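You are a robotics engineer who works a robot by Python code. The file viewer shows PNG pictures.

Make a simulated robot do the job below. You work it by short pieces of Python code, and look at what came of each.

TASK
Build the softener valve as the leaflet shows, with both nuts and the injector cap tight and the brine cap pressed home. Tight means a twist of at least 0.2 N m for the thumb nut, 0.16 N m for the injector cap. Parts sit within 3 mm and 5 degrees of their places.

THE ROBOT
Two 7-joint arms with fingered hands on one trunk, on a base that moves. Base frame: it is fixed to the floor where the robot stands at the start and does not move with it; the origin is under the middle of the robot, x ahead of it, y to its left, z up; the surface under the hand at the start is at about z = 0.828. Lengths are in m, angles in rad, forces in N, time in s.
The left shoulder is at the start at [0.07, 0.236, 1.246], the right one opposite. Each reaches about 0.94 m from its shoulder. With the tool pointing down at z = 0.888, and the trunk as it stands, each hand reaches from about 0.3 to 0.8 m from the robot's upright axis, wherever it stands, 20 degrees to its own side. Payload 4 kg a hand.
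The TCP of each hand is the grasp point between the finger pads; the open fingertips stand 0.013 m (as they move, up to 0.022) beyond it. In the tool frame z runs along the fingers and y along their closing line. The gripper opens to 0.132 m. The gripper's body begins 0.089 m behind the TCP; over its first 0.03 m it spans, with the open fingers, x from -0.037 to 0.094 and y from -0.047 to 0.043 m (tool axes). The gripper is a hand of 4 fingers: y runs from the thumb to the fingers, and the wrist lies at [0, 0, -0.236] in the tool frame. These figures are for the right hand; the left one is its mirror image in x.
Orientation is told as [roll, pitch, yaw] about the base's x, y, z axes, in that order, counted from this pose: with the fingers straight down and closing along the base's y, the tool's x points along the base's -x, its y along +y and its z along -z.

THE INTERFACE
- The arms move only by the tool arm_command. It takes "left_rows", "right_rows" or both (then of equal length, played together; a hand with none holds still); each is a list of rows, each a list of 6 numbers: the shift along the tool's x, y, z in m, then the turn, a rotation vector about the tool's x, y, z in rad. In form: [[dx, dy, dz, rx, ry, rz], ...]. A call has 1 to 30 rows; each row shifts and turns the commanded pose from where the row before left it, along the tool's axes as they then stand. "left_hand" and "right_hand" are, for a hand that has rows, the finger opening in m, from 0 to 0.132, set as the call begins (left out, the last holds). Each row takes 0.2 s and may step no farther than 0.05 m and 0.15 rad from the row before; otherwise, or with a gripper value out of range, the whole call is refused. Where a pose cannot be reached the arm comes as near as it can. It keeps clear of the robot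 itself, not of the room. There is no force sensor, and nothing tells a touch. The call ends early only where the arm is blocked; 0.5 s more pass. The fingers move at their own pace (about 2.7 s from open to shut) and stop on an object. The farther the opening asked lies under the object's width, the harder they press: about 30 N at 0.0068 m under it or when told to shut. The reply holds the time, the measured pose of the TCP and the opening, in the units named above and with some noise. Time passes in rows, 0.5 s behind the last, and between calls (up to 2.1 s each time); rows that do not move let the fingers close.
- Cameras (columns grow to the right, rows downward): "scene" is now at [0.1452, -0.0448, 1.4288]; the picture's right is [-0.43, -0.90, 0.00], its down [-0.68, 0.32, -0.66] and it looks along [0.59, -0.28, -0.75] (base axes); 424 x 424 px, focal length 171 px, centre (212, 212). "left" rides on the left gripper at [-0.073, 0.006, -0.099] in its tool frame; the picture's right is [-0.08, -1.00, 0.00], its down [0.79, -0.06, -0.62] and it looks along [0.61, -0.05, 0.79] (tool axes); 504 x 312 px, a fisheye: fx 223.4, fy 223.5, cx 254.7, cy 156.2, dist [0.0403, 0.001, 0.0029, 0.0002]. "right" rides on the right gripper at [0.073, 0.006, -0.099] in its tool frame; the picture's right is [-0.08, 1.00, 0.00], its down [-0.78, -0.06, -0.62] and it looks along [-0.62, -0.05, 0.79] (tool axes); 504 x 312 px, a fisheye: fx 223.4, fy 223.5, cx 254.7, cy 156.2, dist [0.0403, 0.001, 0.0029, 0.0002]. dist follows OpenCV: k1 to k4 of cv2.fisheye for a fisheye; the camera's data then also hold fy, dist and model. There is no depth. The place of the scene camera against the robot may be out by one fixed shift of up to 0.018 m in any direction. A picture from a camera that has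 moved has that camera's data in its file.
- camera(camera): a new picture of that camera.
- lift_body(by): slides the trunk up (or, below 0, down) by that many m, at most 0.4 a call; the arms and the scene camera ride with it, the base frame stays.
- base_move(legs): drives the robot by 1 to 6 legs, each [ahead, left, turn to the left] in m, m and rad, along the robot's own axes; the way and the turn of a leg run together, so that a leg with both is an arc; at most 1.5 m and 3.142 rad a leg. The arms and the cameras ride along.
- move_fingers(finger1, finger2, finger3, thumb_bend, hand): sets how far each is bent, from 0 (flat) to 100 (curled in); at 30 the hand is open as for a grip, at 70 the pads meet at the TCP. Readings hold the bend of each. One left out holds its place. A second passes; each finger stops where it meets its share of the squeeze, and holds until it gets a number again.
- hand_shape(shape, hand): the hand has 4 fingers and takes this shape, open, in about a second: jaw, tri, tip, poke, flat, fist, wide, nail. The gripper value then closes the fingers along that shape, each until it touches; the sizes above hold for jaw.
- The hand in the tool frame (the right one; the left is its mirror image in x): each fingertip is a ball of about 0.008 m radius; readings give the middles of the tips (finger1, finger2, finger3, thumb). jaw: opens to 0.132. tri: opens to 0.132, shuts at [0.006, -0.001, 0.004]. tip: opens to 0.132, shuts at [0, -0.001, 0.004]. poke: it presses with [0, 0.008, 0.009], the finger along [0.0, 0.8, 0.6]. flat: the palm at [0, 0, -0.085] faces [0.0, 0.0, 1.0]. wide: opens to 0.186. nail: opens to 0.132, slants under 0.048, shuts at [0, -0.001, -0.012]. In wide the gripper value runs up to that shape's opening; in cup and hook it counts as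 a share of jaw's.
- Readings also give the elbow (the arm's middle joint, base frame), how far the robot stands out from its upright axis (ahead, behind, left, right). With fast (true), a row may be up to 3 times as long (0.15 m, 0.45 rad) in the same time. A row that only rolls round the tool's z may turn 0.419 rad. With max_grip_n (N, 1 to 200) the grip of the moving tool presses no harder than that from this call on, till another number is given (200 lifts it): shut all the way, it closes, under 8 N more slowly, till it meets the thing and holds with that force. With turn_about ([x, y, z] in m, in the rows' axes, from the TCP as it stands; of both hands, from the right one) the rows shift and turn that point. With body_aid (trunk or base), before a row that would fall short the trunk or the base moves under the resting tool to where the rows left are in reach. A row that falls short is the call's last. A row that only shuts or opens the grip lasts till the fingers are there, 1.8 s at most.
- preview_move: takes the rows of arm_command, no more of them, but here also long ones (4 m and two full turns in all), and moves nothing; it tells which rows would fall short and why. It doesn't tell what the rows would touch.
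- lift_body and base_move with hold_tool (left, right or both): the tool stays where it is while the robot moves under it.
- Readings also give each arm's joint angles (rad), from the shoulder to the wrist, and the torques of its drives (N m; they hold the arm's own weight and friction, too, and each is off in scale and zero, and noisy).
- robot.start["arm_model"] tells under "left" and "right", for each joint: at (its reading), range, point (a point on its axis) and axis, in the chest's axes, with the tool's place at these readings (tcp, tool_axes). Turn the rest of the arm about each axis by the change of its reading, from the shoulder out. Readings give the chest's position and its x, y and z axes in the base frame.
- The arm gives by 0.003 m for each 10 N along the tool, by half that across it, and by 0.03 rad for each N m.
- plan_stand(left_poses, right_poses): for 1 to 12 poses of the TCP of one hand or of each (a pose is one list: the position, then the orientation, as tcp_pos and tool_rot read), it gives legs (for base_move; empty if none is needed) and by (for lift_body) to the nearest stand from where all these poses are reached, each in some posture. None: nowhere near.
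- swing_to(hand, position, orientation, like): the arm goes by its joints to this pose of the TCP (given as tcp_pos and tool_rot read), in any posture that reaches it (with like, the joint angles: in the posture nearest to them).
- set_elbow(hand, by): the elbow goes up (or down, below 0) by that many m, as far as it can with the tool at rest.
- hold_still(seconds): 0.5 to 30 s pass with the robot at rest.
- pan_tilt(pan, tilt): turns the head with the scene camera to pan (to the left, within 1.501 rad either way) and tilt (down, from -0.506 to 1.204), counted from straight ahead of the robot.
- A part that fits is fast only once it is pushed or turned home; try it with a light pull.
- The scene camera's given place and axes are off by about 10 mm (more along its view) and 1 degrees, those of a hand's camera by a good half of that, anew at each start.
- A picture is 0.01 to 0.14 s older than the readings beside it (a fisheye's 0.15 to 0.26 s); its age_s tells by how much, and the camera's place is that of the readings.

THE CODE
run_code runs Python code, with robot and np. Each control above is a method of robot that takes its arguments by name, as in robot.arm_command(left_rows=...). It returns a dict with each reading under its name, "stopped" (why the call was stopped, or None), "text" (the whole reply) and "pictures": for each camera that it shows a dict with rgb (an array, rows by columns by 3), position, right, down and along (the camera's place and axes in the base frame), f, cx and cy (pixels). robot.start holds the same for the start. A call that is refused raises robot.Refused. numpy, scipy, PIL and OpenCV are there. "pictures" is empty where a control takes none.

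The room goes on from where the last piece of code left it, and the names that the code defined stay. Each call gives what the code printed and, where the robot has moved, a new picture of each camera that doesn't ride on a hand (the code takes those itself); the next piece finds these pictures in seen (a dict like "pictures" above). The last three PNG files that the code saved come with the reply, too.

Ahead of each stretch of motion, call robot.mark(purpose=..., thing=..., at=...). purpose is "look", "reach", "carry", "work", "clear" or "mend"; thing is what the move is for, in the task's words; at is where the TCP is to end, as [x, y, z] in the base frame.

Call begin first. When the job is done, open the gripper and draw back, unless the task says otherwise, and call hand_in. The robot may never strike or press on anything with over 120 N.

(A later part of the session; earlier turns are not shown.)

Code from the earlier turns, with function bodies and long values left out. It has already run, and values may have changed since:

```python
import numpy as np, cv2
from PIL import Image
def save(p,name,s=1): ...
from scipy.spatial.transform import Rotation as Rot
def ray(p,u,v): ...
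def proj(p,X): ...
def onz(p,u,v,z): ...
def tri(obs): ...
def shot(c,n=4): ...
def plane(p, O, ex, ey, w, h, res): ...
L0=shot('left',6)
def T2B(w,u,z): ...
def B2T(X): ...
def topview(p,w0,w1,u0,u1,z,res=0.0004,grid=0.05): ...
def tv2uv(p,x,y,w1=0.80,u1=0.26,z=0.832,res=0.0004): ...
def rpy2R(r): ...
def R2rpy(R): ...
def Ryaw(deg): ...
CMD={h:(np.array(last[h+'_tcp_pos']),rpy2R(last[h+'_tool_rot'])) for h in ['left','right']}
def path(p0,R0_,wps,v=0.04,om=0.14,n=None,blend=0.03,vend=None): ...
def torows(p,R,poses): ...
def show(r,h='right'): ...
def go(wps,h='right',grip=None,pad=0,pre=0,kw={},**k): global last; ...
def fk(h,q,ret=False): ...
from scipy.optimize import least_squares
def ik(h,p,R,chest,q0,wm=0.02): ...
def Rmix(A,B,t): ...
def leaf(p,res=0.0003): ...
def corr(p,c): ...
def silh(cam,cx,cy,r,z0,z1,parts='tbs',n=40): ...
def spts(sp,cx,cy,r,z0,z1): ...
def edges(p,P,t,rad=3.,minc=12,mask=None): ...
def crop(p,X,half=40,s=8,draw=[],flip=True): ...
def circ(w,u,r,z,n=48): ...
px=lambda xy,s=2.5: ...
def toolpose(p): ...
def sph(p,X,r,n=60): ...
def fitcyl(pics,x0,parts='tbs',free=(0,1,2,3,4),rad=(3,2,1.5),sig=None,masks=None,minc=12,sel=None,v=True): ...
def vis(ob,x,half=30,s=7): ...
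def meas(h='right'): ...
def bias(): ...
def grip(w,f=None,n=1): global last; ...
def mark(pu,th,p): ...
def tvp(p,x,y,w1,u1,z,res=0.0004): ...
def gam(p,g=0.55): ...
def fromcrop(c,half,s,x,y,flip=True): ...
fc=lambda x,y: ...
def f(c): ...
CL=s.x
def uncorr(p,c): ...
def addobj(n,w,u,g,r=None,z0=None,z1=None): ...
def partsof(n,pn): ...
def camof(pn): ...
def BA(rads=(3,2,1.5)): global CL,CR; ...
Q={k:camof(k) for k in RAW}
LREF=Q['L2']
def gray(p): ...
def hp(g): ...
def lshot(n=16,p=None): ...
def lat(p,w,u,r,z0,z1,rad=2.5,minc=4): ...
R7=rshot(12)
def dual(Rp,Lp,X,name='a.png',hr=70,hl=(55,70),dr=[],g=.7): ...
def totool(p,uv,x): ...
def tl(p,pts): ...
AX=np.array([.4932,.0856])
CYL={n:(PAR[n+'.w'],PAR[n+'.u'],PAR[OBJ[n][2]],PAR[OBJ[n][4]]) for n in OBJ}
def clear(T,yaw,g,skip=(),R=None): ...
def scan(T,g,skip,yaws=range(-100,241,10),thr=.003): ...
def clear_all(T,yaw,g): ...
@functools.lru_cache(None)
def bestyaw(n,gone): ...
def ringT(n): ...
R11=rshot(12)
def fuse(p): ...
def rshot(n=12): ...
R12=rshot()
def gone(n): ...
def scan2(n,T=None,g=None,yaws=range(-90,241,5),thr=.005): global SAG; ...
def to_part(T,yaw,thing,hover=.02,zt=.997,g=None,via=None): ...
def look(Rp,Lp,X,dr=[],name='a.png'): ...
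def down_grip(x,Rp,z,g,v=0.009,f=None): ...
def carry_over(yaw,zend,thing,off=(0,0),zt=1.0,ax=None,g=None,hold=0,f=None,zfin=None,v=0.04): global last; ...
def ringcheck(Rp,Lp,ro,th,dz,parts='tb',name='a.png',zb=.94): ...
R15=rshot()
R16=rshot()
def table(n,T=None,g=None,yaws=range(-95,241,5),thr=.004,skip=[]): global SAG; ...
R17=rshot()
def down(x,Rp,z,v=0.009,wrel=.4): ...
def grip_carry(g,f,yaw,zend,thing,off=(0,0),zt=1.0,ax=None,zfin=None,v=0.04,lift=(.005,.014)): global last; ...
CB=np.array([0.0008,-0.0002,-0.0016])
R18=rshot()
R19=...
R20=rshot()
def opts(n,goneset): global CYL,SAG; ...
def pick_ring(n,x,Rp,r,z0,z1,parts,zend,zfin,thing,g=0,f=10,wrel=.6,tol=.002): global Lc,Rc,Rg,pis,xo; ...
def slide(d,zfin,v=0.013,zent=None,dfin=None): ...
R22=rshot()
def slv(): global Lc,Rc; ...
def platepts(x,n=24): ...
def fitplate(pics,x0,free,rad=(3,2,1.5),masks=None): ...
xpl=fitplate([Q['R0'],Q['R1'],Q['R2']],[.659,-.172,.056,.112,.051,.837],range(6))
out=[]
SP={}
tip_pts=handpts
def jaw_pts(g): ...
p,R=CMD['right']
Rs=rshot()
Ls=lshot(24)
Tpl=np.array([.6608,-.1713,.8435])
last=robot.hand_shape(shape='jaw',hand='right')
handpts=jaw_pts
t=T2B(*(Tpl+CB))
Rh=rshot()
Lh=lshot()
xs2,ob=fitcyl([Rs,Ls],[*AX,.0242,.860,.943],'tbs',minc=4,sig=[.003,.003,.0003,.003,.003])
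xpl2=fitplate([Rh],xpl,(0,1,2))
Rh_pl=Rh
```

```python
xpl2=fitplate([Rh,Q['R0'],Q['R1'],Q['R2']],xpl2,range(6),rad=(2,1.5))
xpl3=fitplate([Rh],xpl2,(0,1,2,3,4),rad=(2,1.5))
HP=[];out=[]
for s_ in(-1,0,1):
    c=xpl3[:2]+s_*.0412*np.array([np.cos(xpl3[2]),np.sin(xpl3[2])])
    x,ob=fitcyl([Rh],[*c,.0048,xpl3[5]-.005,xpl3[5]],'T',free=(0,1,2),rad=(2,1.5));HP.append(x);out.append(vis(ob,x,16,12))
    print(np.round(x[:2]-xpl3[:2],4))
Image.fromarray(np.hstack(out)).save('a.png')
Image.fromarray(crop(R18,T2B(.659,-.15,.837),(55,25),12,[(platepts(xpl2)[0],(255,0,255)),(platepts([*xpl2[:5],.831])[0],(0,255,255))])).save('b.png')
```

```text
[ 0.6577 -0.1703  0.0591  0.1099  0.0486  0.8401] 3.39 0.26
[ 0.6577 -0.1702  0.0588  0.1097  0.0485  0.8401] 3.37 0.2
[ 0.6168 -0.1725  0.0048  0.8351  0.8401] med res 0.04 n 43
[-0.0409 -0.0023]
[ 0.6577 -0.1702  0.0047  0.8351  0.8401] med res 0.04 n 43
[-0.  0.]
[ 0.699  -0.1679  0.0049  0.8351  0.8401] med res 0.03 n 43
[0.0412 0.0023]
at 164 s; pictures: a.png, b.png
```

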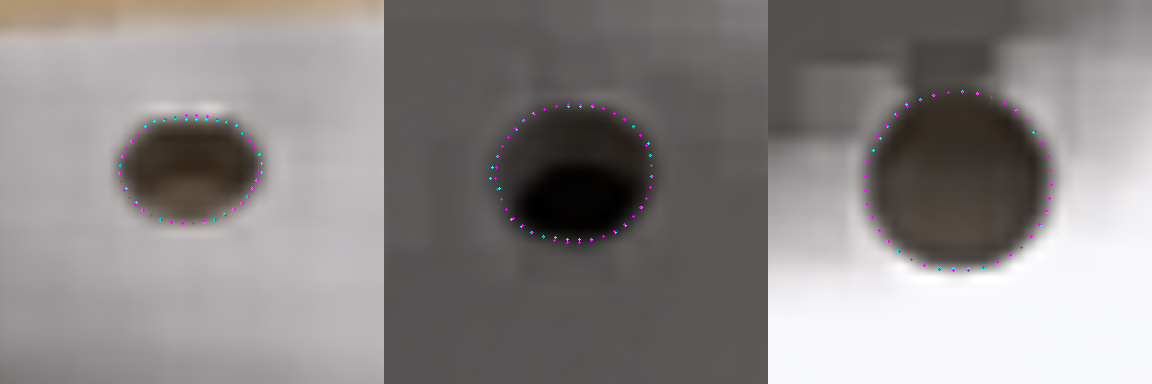

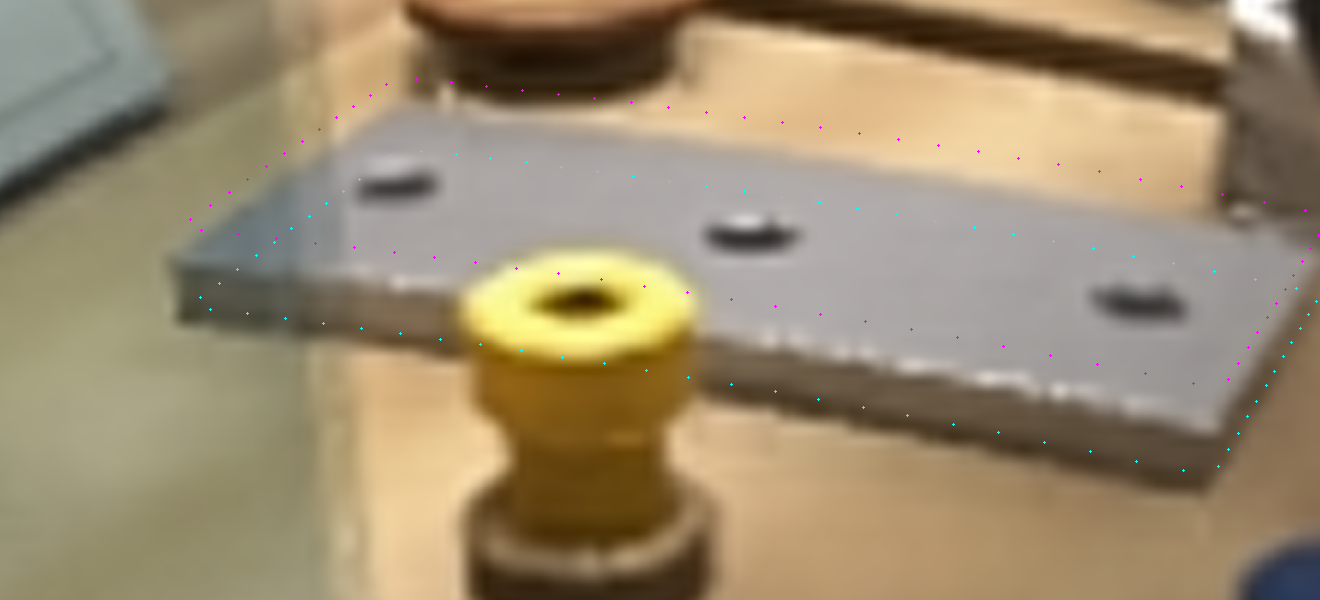

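```python
p,R=CMD['right']
t=T2B(*(np.array([.6601,-.1705,.8425])+[.0011,-.0006,-.0022]))
go([(t+[0,0,.012],Ryaw(161.6)),(t,Ryaw(161.6))],v=.008,blend=.003)
Rg=rshot(16);print(last['right_fingertips'],last['right_joint torques'])
xg=fitplate([Rg],[*xpl3[:3],.1118,.0495,.8368],(0,1,2,3,4),rad=(3,2,1.5))
Image.fromarray(crop(gam(Rg,.8),(252,156),(252,156),3,[(platepts(xg)[0],(255,0,255))])).save('a.png')
```

```text
t 166.1 right T [ 0.6604 -0.1713  0.8435] rpy [-1.000e-01  0.000e+00  1.613e+02] cmd-meas mm [ 0.8  0.2 -3.2] grip 0.0556 stop None
fused [ 0.6602 -0.1718  0.8428] cmd-read [ 0.8  0.2 -3.2] cmd-cam [ 1.3  1.2 -1.8]
[[0.0237, 0.0362, 0.0049], [0.0001, 0.0354, 0.0053], [-0.0232, 0.0367, 0.0053], [-0.0003, -0.0372, 0.0042]] [16.8, -3.68, 7.56, -1.2, 0.06, -0.15, 0.03]
[ 0.6583 -0.1725  0.0592  0.1106  0.0488  0.8368] 3.39 0.17
at 166 s; pictures: scene, a.png
```

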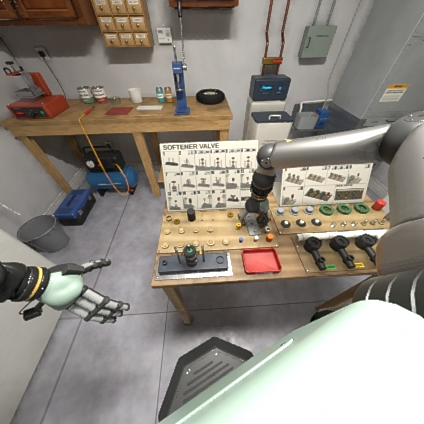

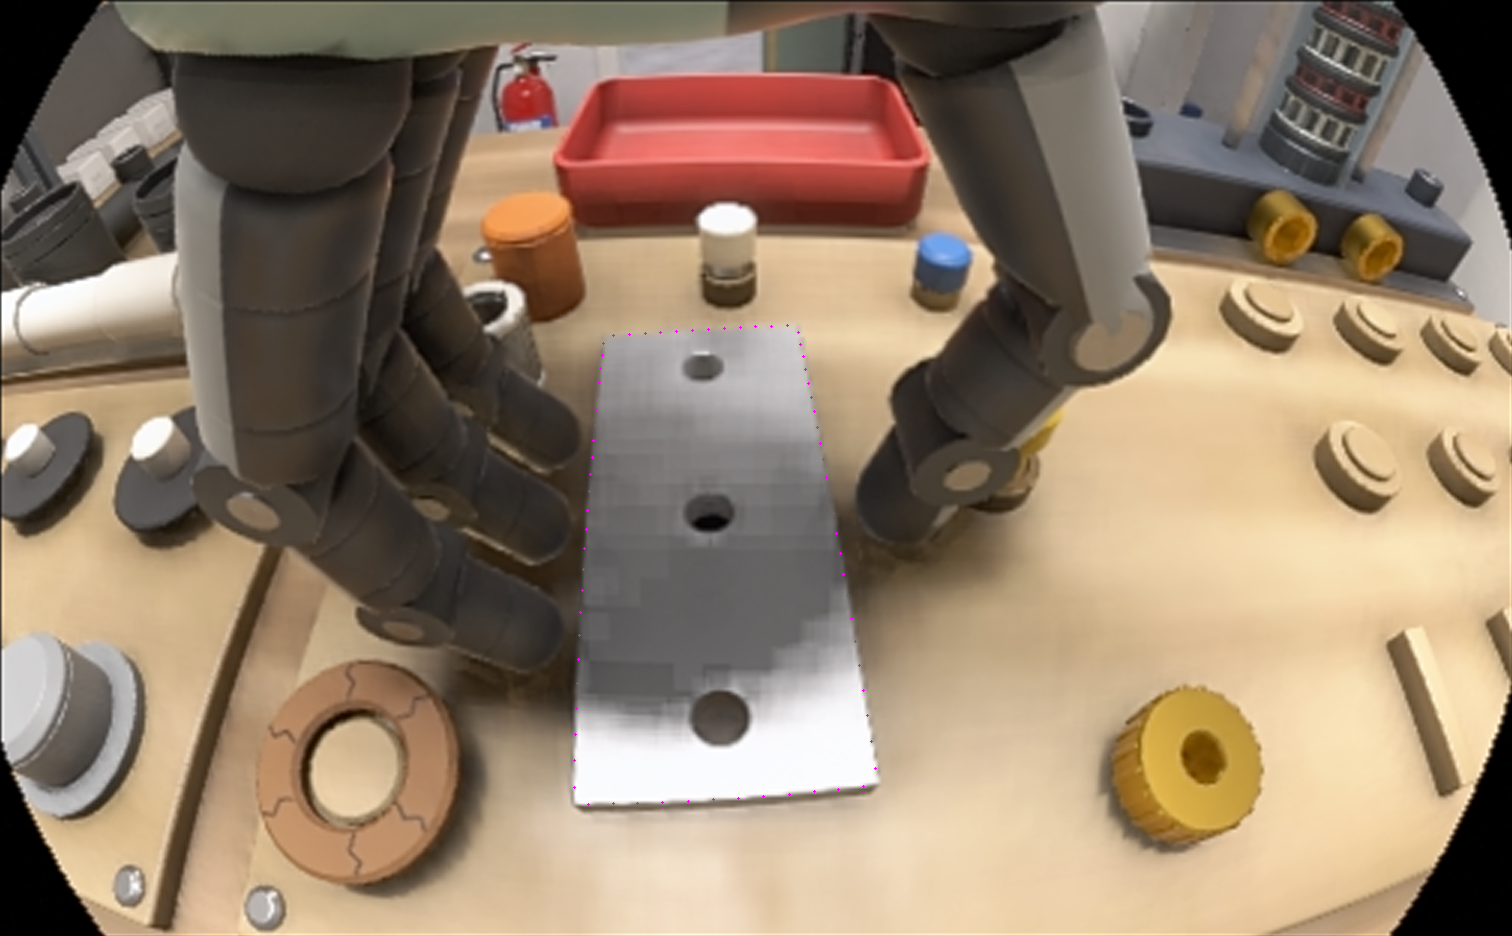

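```python
p,R=CMD['right']
go([(p+T2B(0,-.0004,-.0012),R)],n=1,pad=5,grip=0.0,kw=dict(max_grip_n=25))
print(last['right_fingertips'])
Rg2=rshot(12)
xg=fitplate([Rg2],xg,(0,1,2,3,4),rad=(3,2,1.5))
mark('carry','top plate',T2B(*AX,.95))
p,R=CMD['right']
go([(p+[0,0,.04],R)],v=.008)
print(last['right_fingertips'])
Rg3=rshot(12);dz=Rg3['tcp'][2]-Rg2['tcp'][2]
xg3=fitplate([Rg3],[*xg[:5],xg[5]+dz],(0,1,2,3,4),rad=(3,2,1.5))
Image.fromarray(crop(gam(Rg3,.8),(252,156),(252,156),3,[(platepts(xg3)[0],(255,0,255))])).save('a.png')
```

```text
t 167.8 right T [ 0.6619 -0.17    0.8464] rpy [3.000e-01 1.000e-01 1.618e+02] cmd-meas mm [-0.7 -1.5 -7.3] grip 0.0362 stop None
[[0.0229, 0.0251, 0.0039], [-0.0002, 0.0258, 0.0038], [-0.0239, 0.0252, 0.004], [0.0004, -0.0234, 0.0021]]
fused [ 0.6616 -0.1707  0.8462] cmd-read [-0.7 -1.5 -7.3] cmd-cam [-0.1 -0.  -6.8]
[ 0.6587 -0.1738  0.0672  0.1114  0.0493  0.8368] 3.85 0.14
t 169.7 right T [ 0.6595 -0.17    0.8817] rpy [  0.   -0.2 161.9] cmd-meas mm [ 1.7 -1.5 -2.6] grip 0.035 stop None
[[0.0229, 0.0251, 0.0039], [-0.0003, 0.0249, 0.0052], [-0.0231, 0.025, 0.005], [0.0004, -0.0234, 0.0021]]
fused [ 0.6598 -0.1711  0.8816] cmd-read [ 1.7 -1.5 -2.6] cmd-cam [ 1.   0.7 -2.4]
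[ 0.658  -0.1743  0.0627  0.1124  0.0475  0.8722] 3.59 0.11
at 170 s; pictures: scene, a.png
```

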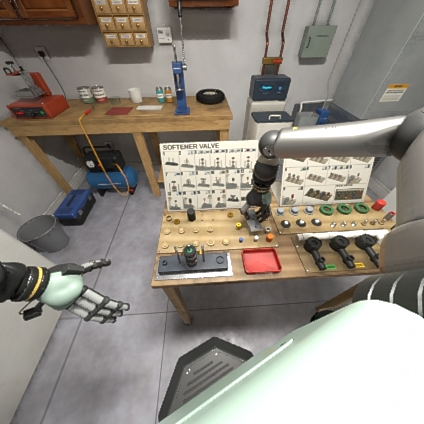

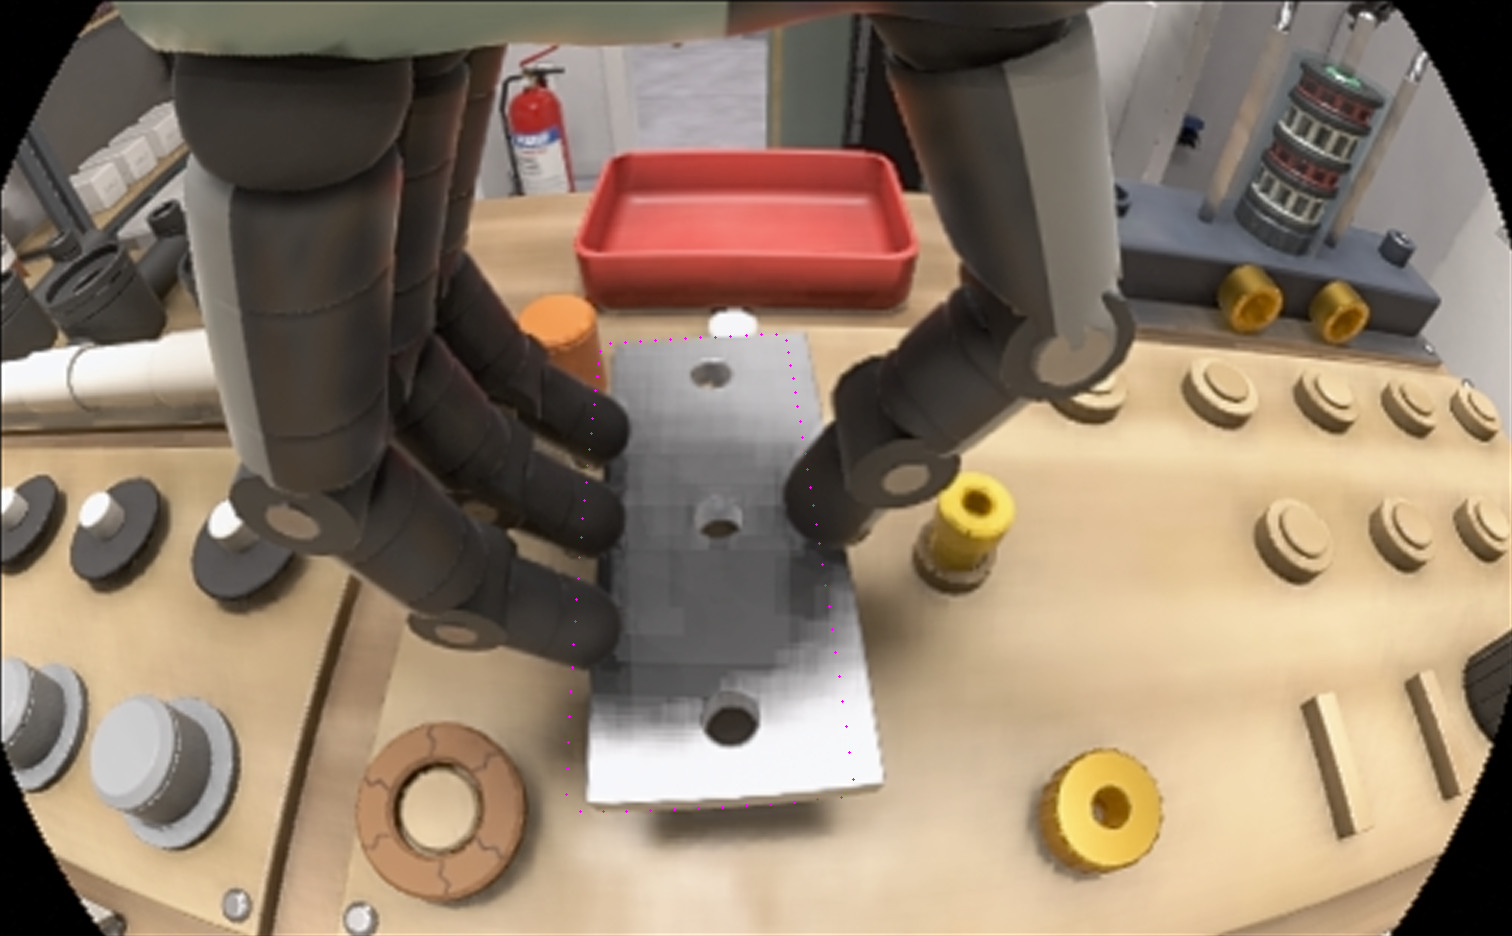

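```python
PL,PW,PH,PR=.110,.0485,.0411,.0048
def plate_model():
    P=[];t=[]
    for sg in(1,-1):
        for f in np.linspace(-.95,.95,30): P.append([f*PL/2,sg*PW/2,0]);t.append([1,0,0])
        for f in np.linspace(-.9,.9,14): P.append([sg*PL/2,f*PW/2,0]);t.append([0,1,0])
    for c in(-PH,0,PH):
        for a in np.linspace(0,2*np.pi,24,endpoint=False): P.append([c+PR*np.cos(a),PR*np.sin(a),0]);t.append([-np.sin(a),np.cos(a),0])
    return np.array(P),np.array(t)
PM,PMt=plate_model()
def plate_world(p,x):
    Rm=p['R']@Rot.from_rotvec(x[3:]).as_matrix();return PM@Rm.T+p['tcp']+p['R']@x[:3],PMt@Rm.T
def fitheld(p,x0,rad=(4,3,2,1.5),use=None):
    x=np.array(x0,float)
    sel=~((np.abs(PM[:,0])<.036)&(np.abs(PM[:,1])>.02)) if use is None else use
    for rd in rad:
        e,nn,ok=edges(p,*plate_world(p,x),rad=rd,minc=8);ok&=sel
        s=least_squares(lambda y:((proj(p,plate_world(p,y)[0])-e)*nn).sum(1)[ok],x,loss='cauchy',f_scale=.3,x_scale=[1e-3]*3+[.01]*3);x=s.x
    print('plate in tool mm',(x[:3]*1e3).round(1),'deg',np.degrees(x[3:]).round(2),np.median(abs(s.fun)).round(2),ok.sum());return x
for p in(Rg,Rg2,Rg3): xh=fitheld(p,[-.002,0,.007,0,0,0])
Image.fromarray(crop(gam(Rg3,.6),(262,125),(90,95),7,[(plate_world(Rg3,xh)[0],(255,0,255))])).save('a.png')
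Lg=lshot(24);Image.fromarray(crop(gam(Lg,.7),Rg3['tcp'],(40,30),14,[(plate_world(Rg3,xh)[0],(255,0,255))])).save('b.png')
print(last['right_bend'],last['right_joint torques'])
```

```text
plate in tool mm [-1.4  0.5  5.3] deg [ 0.39 -0.02 -0.14] 0.22 120
plate in tool mm [-2.  -1.3  7.7] deg [0.64 0.06 0.05] 0.19 120
plate in tool mm [-2.1 -1.2  8.4] deg [ 0.16  0.23 -0.06] 0.23 119
left align 0.973 [ 1.76 -0.93]
[60.0, 60.0, 60.0, 60.0] [17.71, -3.88, 8.75, -1.08, -0.03, 0.1, 0.11]
at 170 s; pictures: a.png, b.png
```

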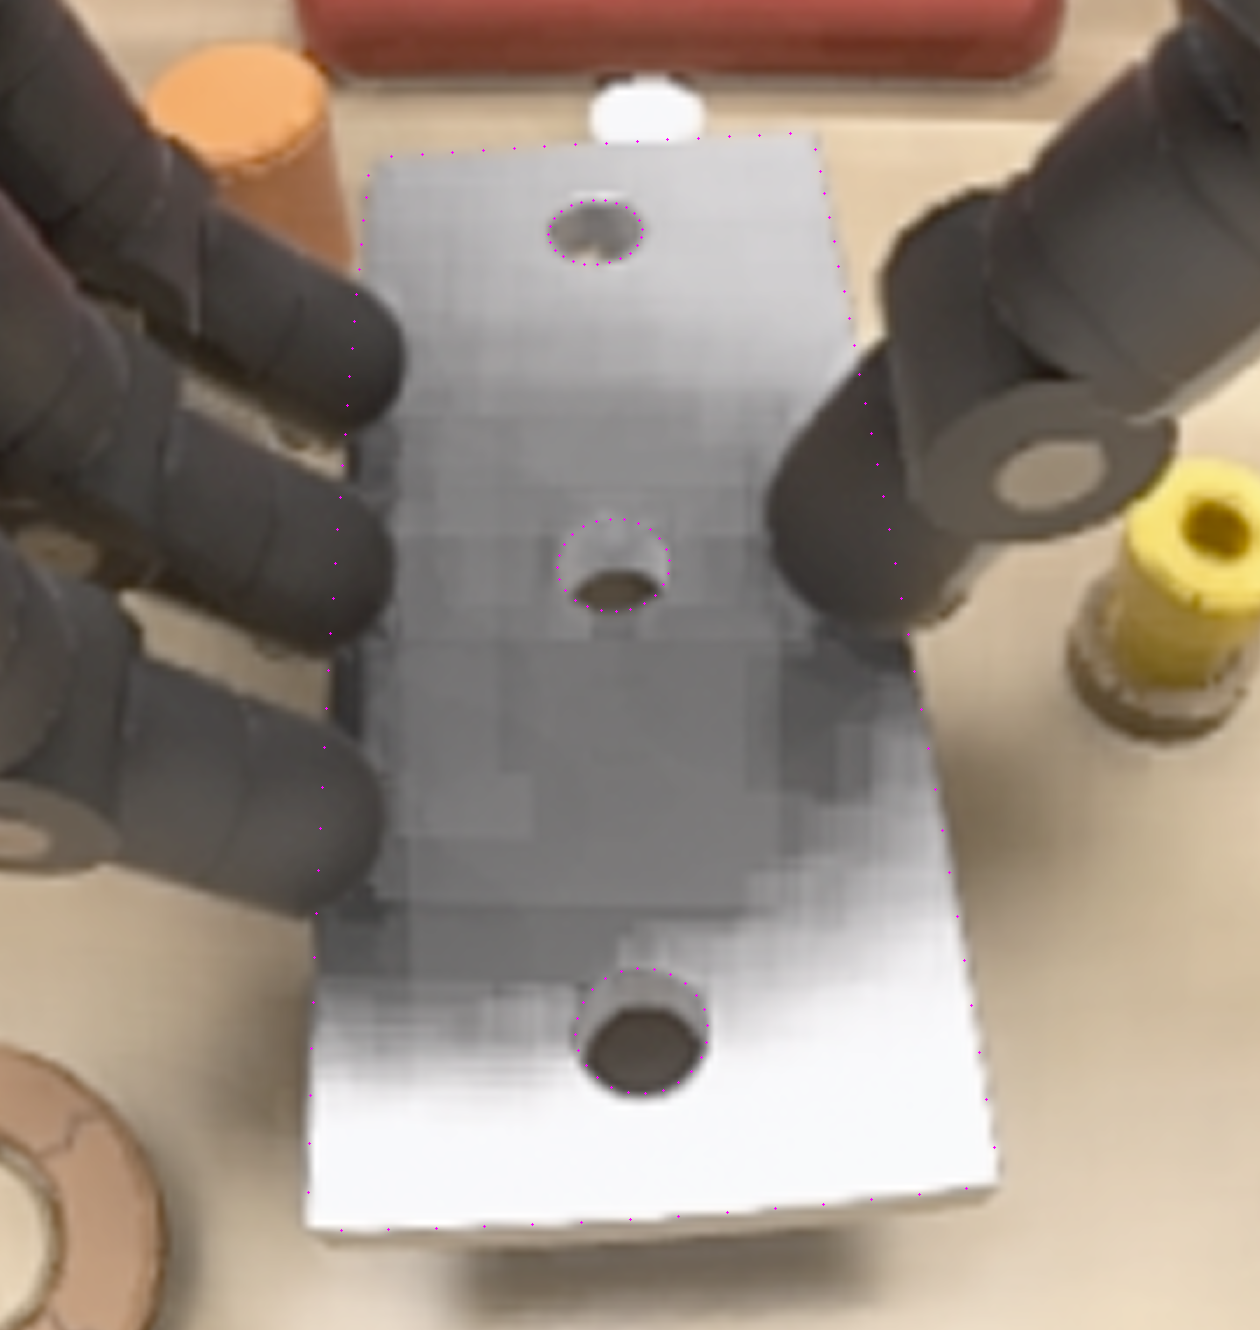

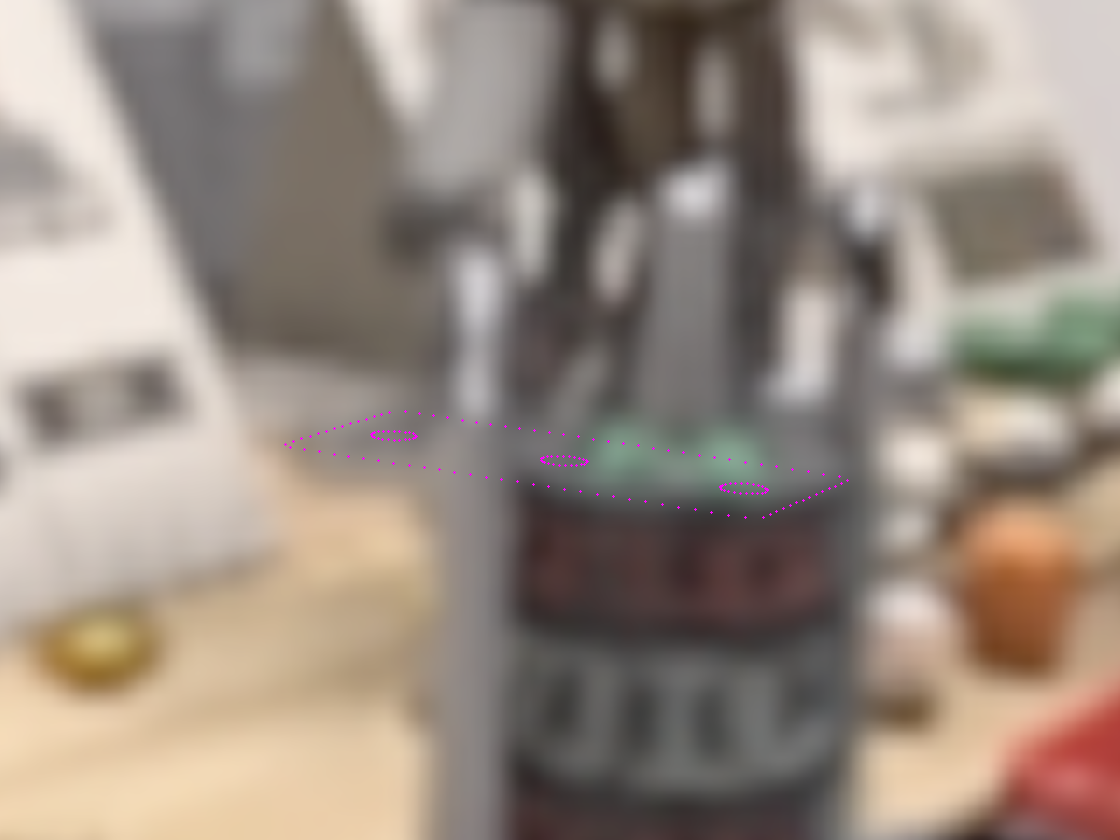

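```python
last=robot.hold_still(seconds=2);show(last);print(last['right_fingertips'])
Rg4=rshot(16);xh=fitheld(Rg4,xh,rad=(2,1.5));xh0=fitheld(Rg3,xh,rad=(2,1.5))
```

```text
t 171.7 right T [ 0.6598 -0.17    0.8822] rpy [ 0.000e+00 -1.000e-01  1.619e+02] cmd-meas mm [ 1.4 -1.5 -3.1] grip 0.035 stop None
[[0.0229, 0.0251, 0.0039], [-0.0003, 0.0249, 0.0052], [-0.0231, 0.025, 0.005], [0.0004, -0.0234, 0.0021]]
fused [ 0.6602 -0.1711  0.8821] cmd-read [ 1.4 -1.5 -3.1] cmd-cam [ 0.7  0.7 -2.9]
plate in tool mm [-2.1 -1.2  8.4] deg [ 0.03  0.2  -0.09] 0.22 116
plate in tool mm [-2.1 -1.2  8.4] deg [ 0.14  0.22 -0.05] 0.23 119
at 172 s; pictures: scene
```

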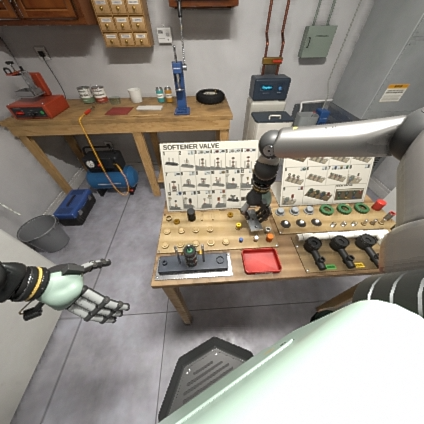

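```python
p,R=CMD['right'];Rt=Ryaw(67.2)
t=T2B(*(np.r_[AX,.987]+CB))-Rt@np.array([xh[0],xh[1],0])
go([(np.r_[p[:2],.96],Rmix(R,Rt,.12)),(np.r_[(p[:2]*.45+t[:2]*.55),1.008],Rmix(R,Rt,.65)),(np.r_[t[:2],1.005],Rt),(t,Rt)],v=.028,om=.11,blend=.04)
Rc=rshot(20);Lc=lshot(24)
xh=fitheld(Rc,xh,rad=(3,2,1.5))
dr=[(plate_world(Rc,xh)[0],(255,0,255)),(circ(.4922,.0446,.004,.962,16),(0,255,255)),(circ(.4944,.1267,.004,.962,16),(0,255,255)),(circ(*AX,.004,.967,16),(0,255,255))]
Image.fromarray(crop(gam(Rc,.6),(262,125),(90,95),7,dr)).save('a.png')
Image.fromarray(crop(gam(Lc,.7),T2B(*AX,.96),(55,35),12,dr)).save('b.png')
```

```text
t 176.5 right T [0.4927 0.0838 0.9873] rpy [ 0.   0.1 67.4] cmd-meas mm [ 0.1 -0.5 -2.3] grip 0.035 stop None
fused [0.4924 0.0839 0.9875] cmd-read [ 0.1 -0.5 -2.3] cmd-cam [ 0.8 -0.7 -2.7]
left align 0.905 [ 1.26 -0.62]
plate in tool mm [-2.2 -1.3  8.8] deg [ 0.64 -0.09  0.09] 0.2 115
at 177 s; pictures: scene, a.png, b.png
```

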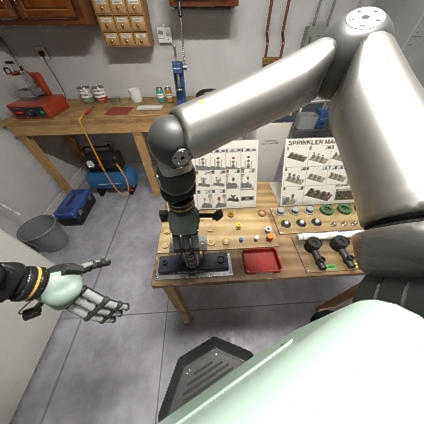

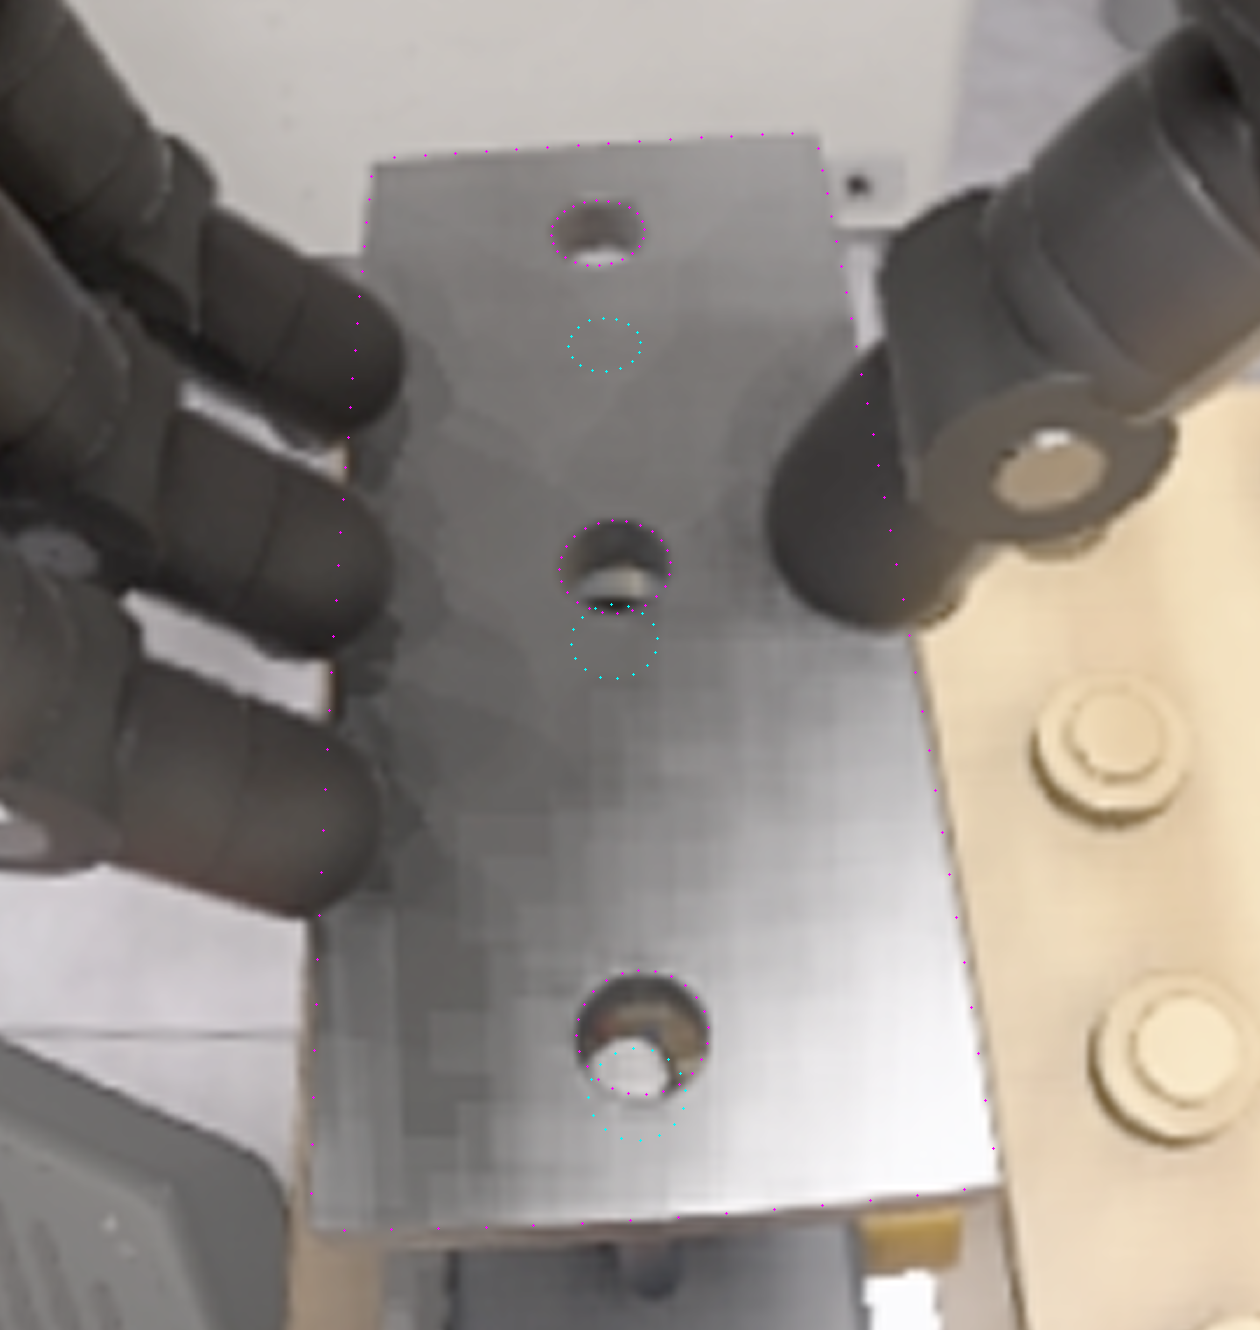

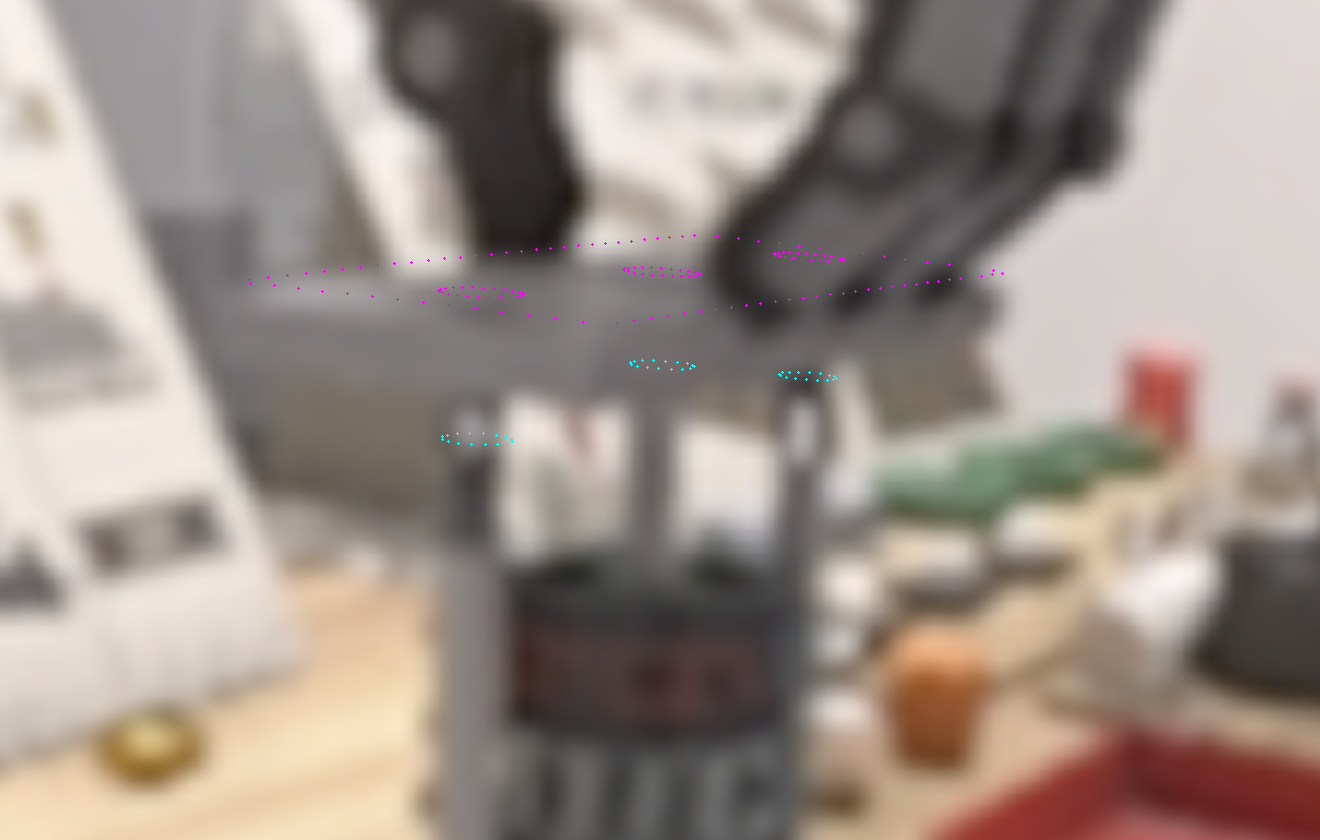

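```python
pics=[fuse(R7),fuse(R11),R12,R15,R16,R19,R20,R22,Rs]
xr,ob=fitcyl(pics,[.4922,.045,.0031,.95,.963],'T',free=(0,1,2,4),rad=(5,3,2,1.5),minc=5)
a=vis(ob,xr,16,5)
xl,ob=fitcyl([fuse(R11),R15,R19,Rs,Rh_pl,Rg],[.4944,.1275,.004,.90,.945],'s',free=(0,1,2),rad=(4,3,2,1.5),minc=5);b=vis(ob,xl,24,5)
xl,ob=fitcyl([fuse(R11),R15,R19,Rs,Rh_pl,LREF,Q['R1'],Q['R0']],[.4944,.1275,.004,.90,.945],'s',free=(0,1,2),rad=(4,3,2,1.5),minc=5)
xr2,ob=fitcyl([R12,R16,R20,Rs,Rh_pl,Rg,R18,R17,LREF,Q['R0']],[.4922,.045,.004,.875,.93],'s',free=(0,1,2),rad=(4,3,2,1.5),minc=5)
for p in (Rh_pl,Rg,Rg3): print('rodR',np.round(lat(p,*xr2[:2],.004,.88,.93)[:2],4),'rodL',np.round(lat(p,*xl[:2],.004,.88,.93)[:2],4))
Image.fromarray(np.vstack([a,b[:,:a.shape[1]]])).save('a.png')
```

```text
[0.4913 0.0454 0.0036 0.95   0.9632] med res 0.56 n 243
[0.4931 0.1276 0.004  0.9    0.945 ] med res 0.24 n 82
[0.4933 0.128  0.004  0.9    0.945 ] med res 0.3 n 129
[0.4916 0.0445 0.0039 0.875  0.93  ] med res 0.3 n 191
rodR [0.     0.0038] rodL [0.0001 0.0038]
rodR [-0.001   0.0058] rodL [0.0006 0.0039]
rodR [0.0003 0.0038] rodL [0.0001 0.0038]
at 177 s; pictures: a.png
```

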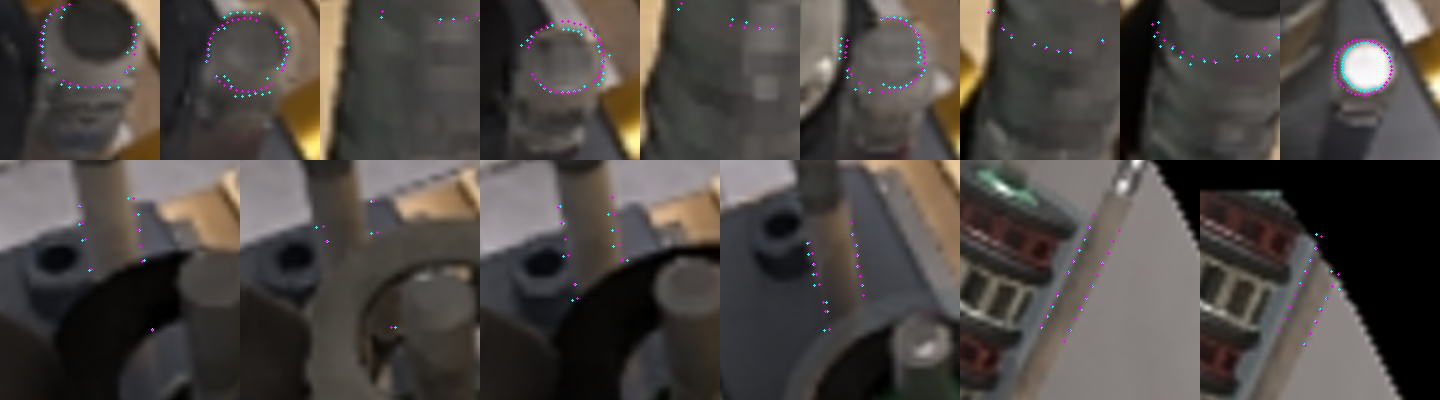

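```python
def cp(p,X,x,y,half=(70,70),s=6): return (p,*fromcrop(proj(p,X),half,s,x,y))
o=[cp(R16,T2B(*AX,.905),800,105),cp(R20,T2B(*AX,.905),775,186),cp(R22,T2B(*AX,.915),765,357),cp(Rs,T2B(*AX,.91),565,567),cp(R19,T2B(*AX,.945),628,698),cp(R15,T2B(*AX,.945),603,700)]
X,e=tri(o);print('rodR top',B2T(X).round(4),e);ZR=X[2]
PL,PW,PH,PR=.1124,.0496,.042,.0049;PM,PMt=plate_model()
xh=fitheld(Rc,xh+[-.0015,0,.0025,0,0,0],rad=(3,2,1.5))
Rm=Rc['R']@Rot.from_rotvec(xh[3:]).as_matrix();c=Rc['tcp']+Rc['R']@xh[:3]
HW=[B2T(c+Rm@[k*PH,0,0]) for k in(1,0,-1)];print(np.round(HW,4))
for z in(.963,.965,.967):print('rod seen through hole',z,B2T(onz(Rc,*fromcrop((262,125),(90,95),7,631,1073),z)).round(4))
print('rod base',B2T(onz(Rc,*fromcrop((262,125),(90,95),7,652,1275),.86)).round(4))
print('stem top',[B2T(onz(Rs,*cp(Rs,T2B(*AX,.91),398,242)[1:],z)).round(4) for z in(.966,.968)],'barrel',B2T(onz(Rs,*cp(Rs,T2B(*AX,.91),405,342)[1:],.94)).round(4),'rodR in Rs',B2T(onz(Rs,*o[3][1:],ZR)).round(4))
for p in(Rh_pl,Rg3):print('stem side',np.round(lat(p,.4924,.0863,.004,.947,.958)[:2],4),lat(p,.4924,.0863,.004,.947,.958)[2])
print('stem L',lat(Lc,.4924,.0863,.004,.947,.958),lat(Lc,.4932,.128,.004,.9,.94)[:2],lat(Lc,.4916,.0445,.004,.946,.958)[:2])
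dr=[(plate_world(Rc,xh)[0],(255,0,255)),(plate_world(Rc,xh)[0]-[0,0,.006],(0,255,0))]
Image.fromarray(crop(gam(Lc,.8),T2B(*AX,.96),(55,35),12,dr)).save('b.png')
```

```text
rodR top [0.4905 0.0439 0.9681] [array([-3.2,  3.4]), array([ 2.6, -4.8]), array([2.9, 1.4]), array([ 0.3, -0.8]), array([0.9, 0.4]), array([-2.7,  0.9])]
plate in tool mm [-3.8 -1.3 11.2] deg [ 0.72 -0.09  0.09] 0.21 114
[[0.4931 0.0457 0.9762]
 [0.4937 0.0877 0.9763]
 [0.4944 0.1297 0.9763]]
rod seen through hole 0.963 [0.4919 0.0462 0.963 ]
rod seen through hole 0.965 [0.4919 0.0456 0.965 ]
rod seen through hole 0.967 [0.4919 0.0451 0.967 ]
rod base [0.4914 0.044  0.86  ]
stem top [array([0.4929, 0.087 , 0.966 ]), array([0.4925, 0.086 , 0.968 ])] barrel [0.4922 0.0859 0.94  ] rodR in Rs [0.4909 0.0443 0.9681]
stem side [-0.      0.0039] [-0.72177048 -0.69213248]
stem side [-0.0001  0.0039] [-0.72186286 -0.69203613]
stem L (np.float64(0.0008313981099500251), np.float64(0.003227283764263995), array([0.88131528, 0.47252871])) (np.float64(0.00048456846720498905), np.float64(0.004187524105569173)) (np.float64(-5.310598112913967e-05), np.float64(0.004005497236257161))
at 177 s; pictures: b.png
```

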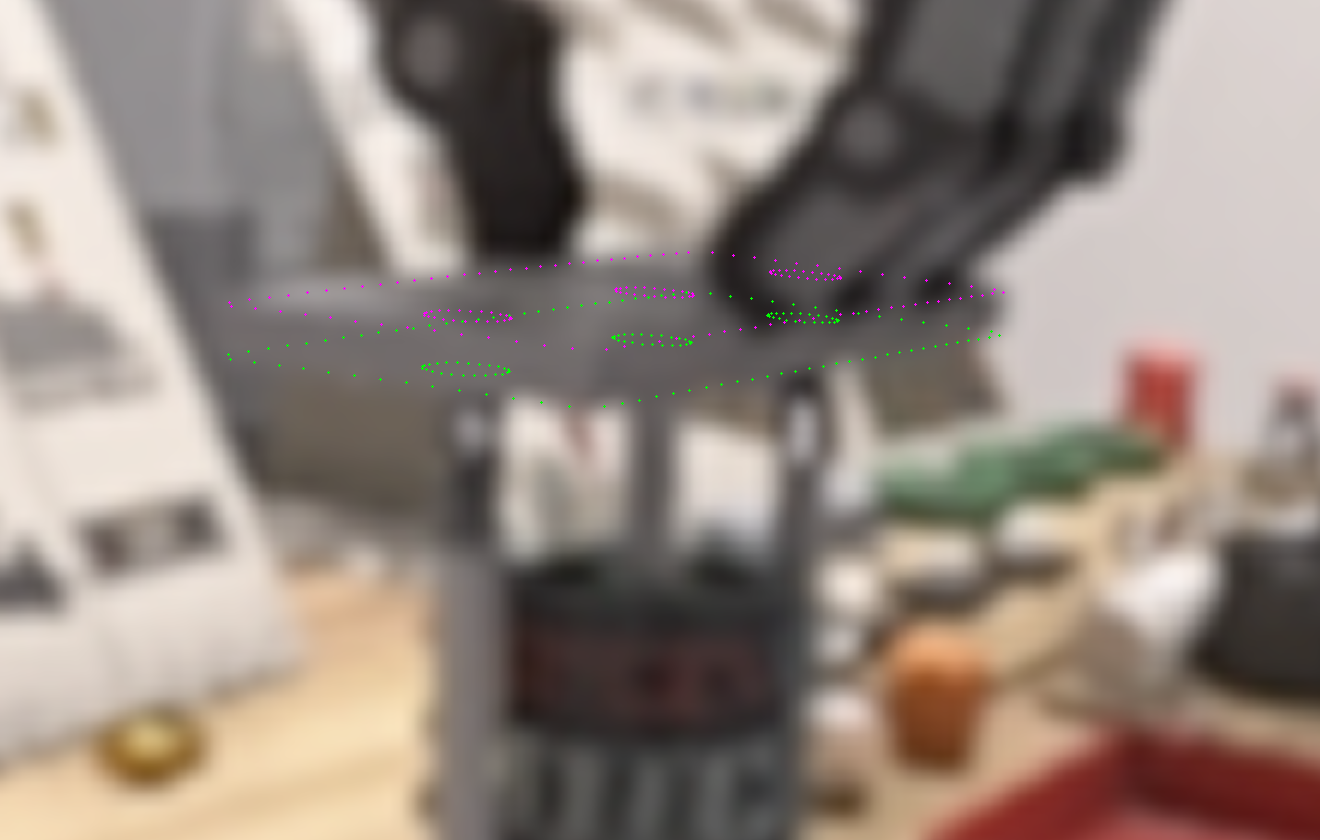

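```python
p,R=CMD['right'];p1=p+T2B(-.0012,-.0007,0);Rt=Ryaw(67.05)
go([(p1+[0,0,-.001],Rt),(p1+[0,0,-.010],Rt)],v=.0025,blend=.0005)
def plv():
    global Rc,Lc,xh
    Rc=rshot(16);Lc=lshot(16)
    xh=fitheld(Rc,xh,rad=(3,2,1.5))
    dr=[(plate_world(Rc,xh)[0],(255,0,255))]
    a=crop(gam(Rc,.6),(262,125),(60,95),5,dr);b=crop(gam(Lc,.7),T2B(*AX,.95),(45,47.5),10,dr)
    Image.fromarray(np.hstack([a,b])).save('a.png')
    print('plate centre',B2T(Rc['tcp']+Rc['R']@xh[:3]).round(4))
plv()
```

```text
t 177.9 right T [0.4921 0.0823 0.977 ] rpy [ 0.   0.2 66.9] cmd-meas mm [-0.5  0.2 -2. ] grip 0.035 stop None
fused [0.4918 0.0827 0.9769] cmd-read [-0.5  0.2 -2. ] cmd-cam [ 0.1 -0.5 -1.8]
left align 0.908 [ 1.33 -0.65]
plate in tool mm [-3.6 -1.3 10.6] deg [0.72 0.28 0.06] 0.23 119
plate centre [0.4931 0.0862 0.9663]
at 178 s; pictures: scene, a.png
```

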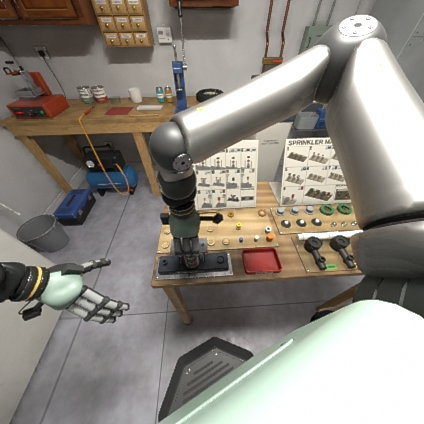

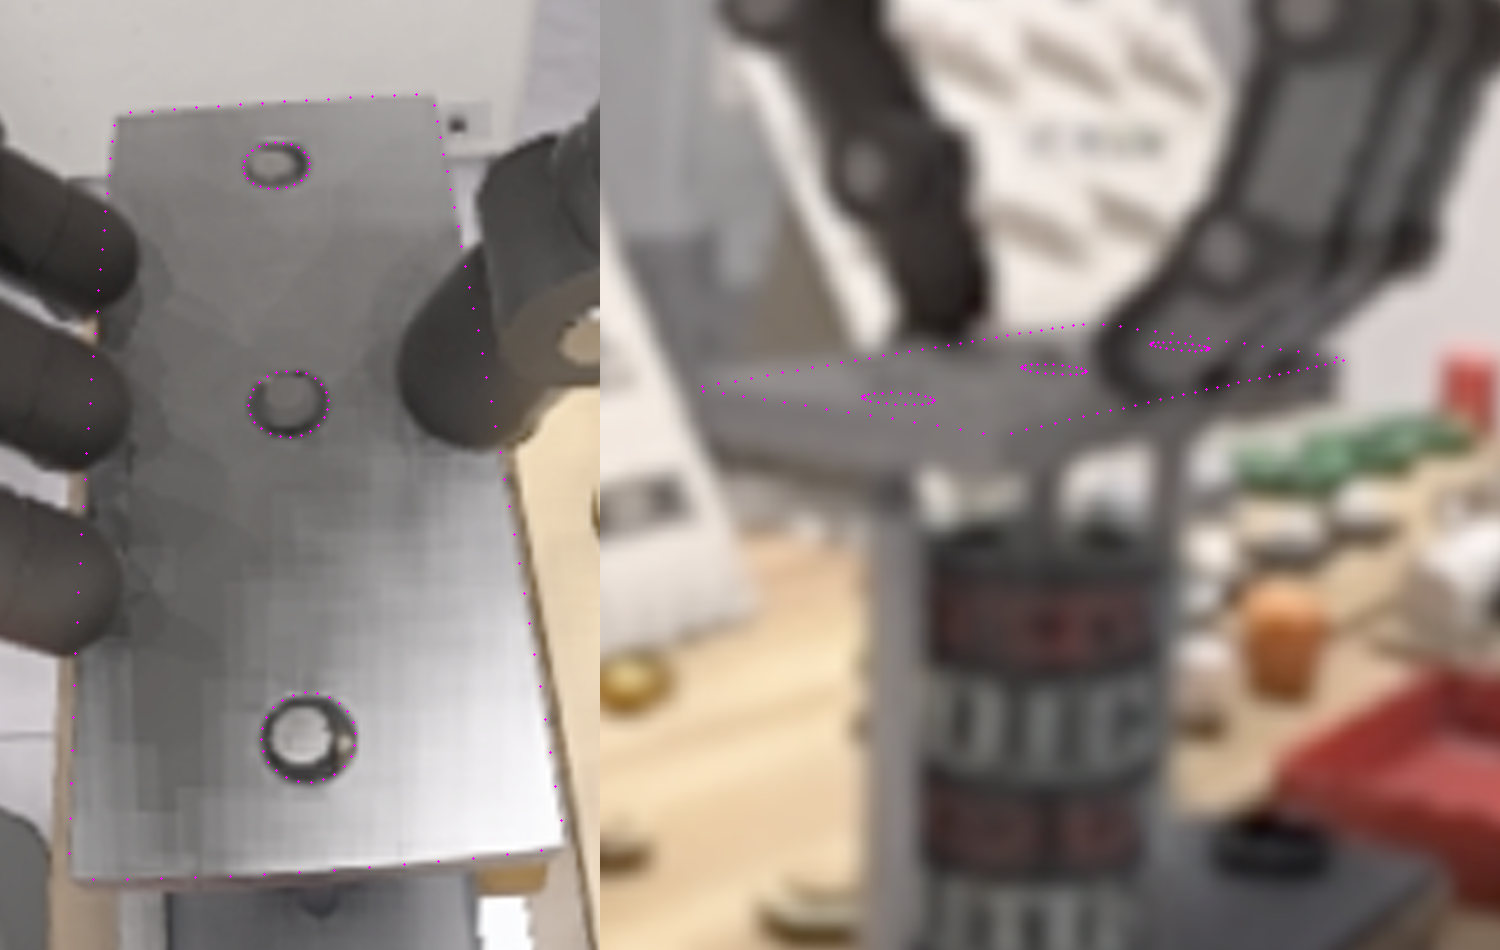

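```python
p,R=CMD['right'];p1=p+T2B(-.0006,0,0)
go([(p1+[0,0,-.002],R),(p1+[0,0,-.0178],R)],v=.005,blend=.0005)
plv()
```

```text
t 179.3 right T [0.4911 0.0828 0.9601] rpy [ 0.1  0.1 66.9] cmd-meas mm [-0.1 -0.2 -2.9] grip 0.035 stop None
fused [0.4902 0.083  0.9604] cmd-read [-0.1 -0.2 -2.9] cmd-cam [ 1.6 -0.5 -3.5]
left align 0.909 [ 1.34 -0.62]
plate in tool mm [-3.8 -1.4 11.3] deg [ 0.19 -0.1  -0.02] 0.24 104
plate centre [0.4917 0.0868 0.9491]
at 179 s; pictures: scene, a.png
```

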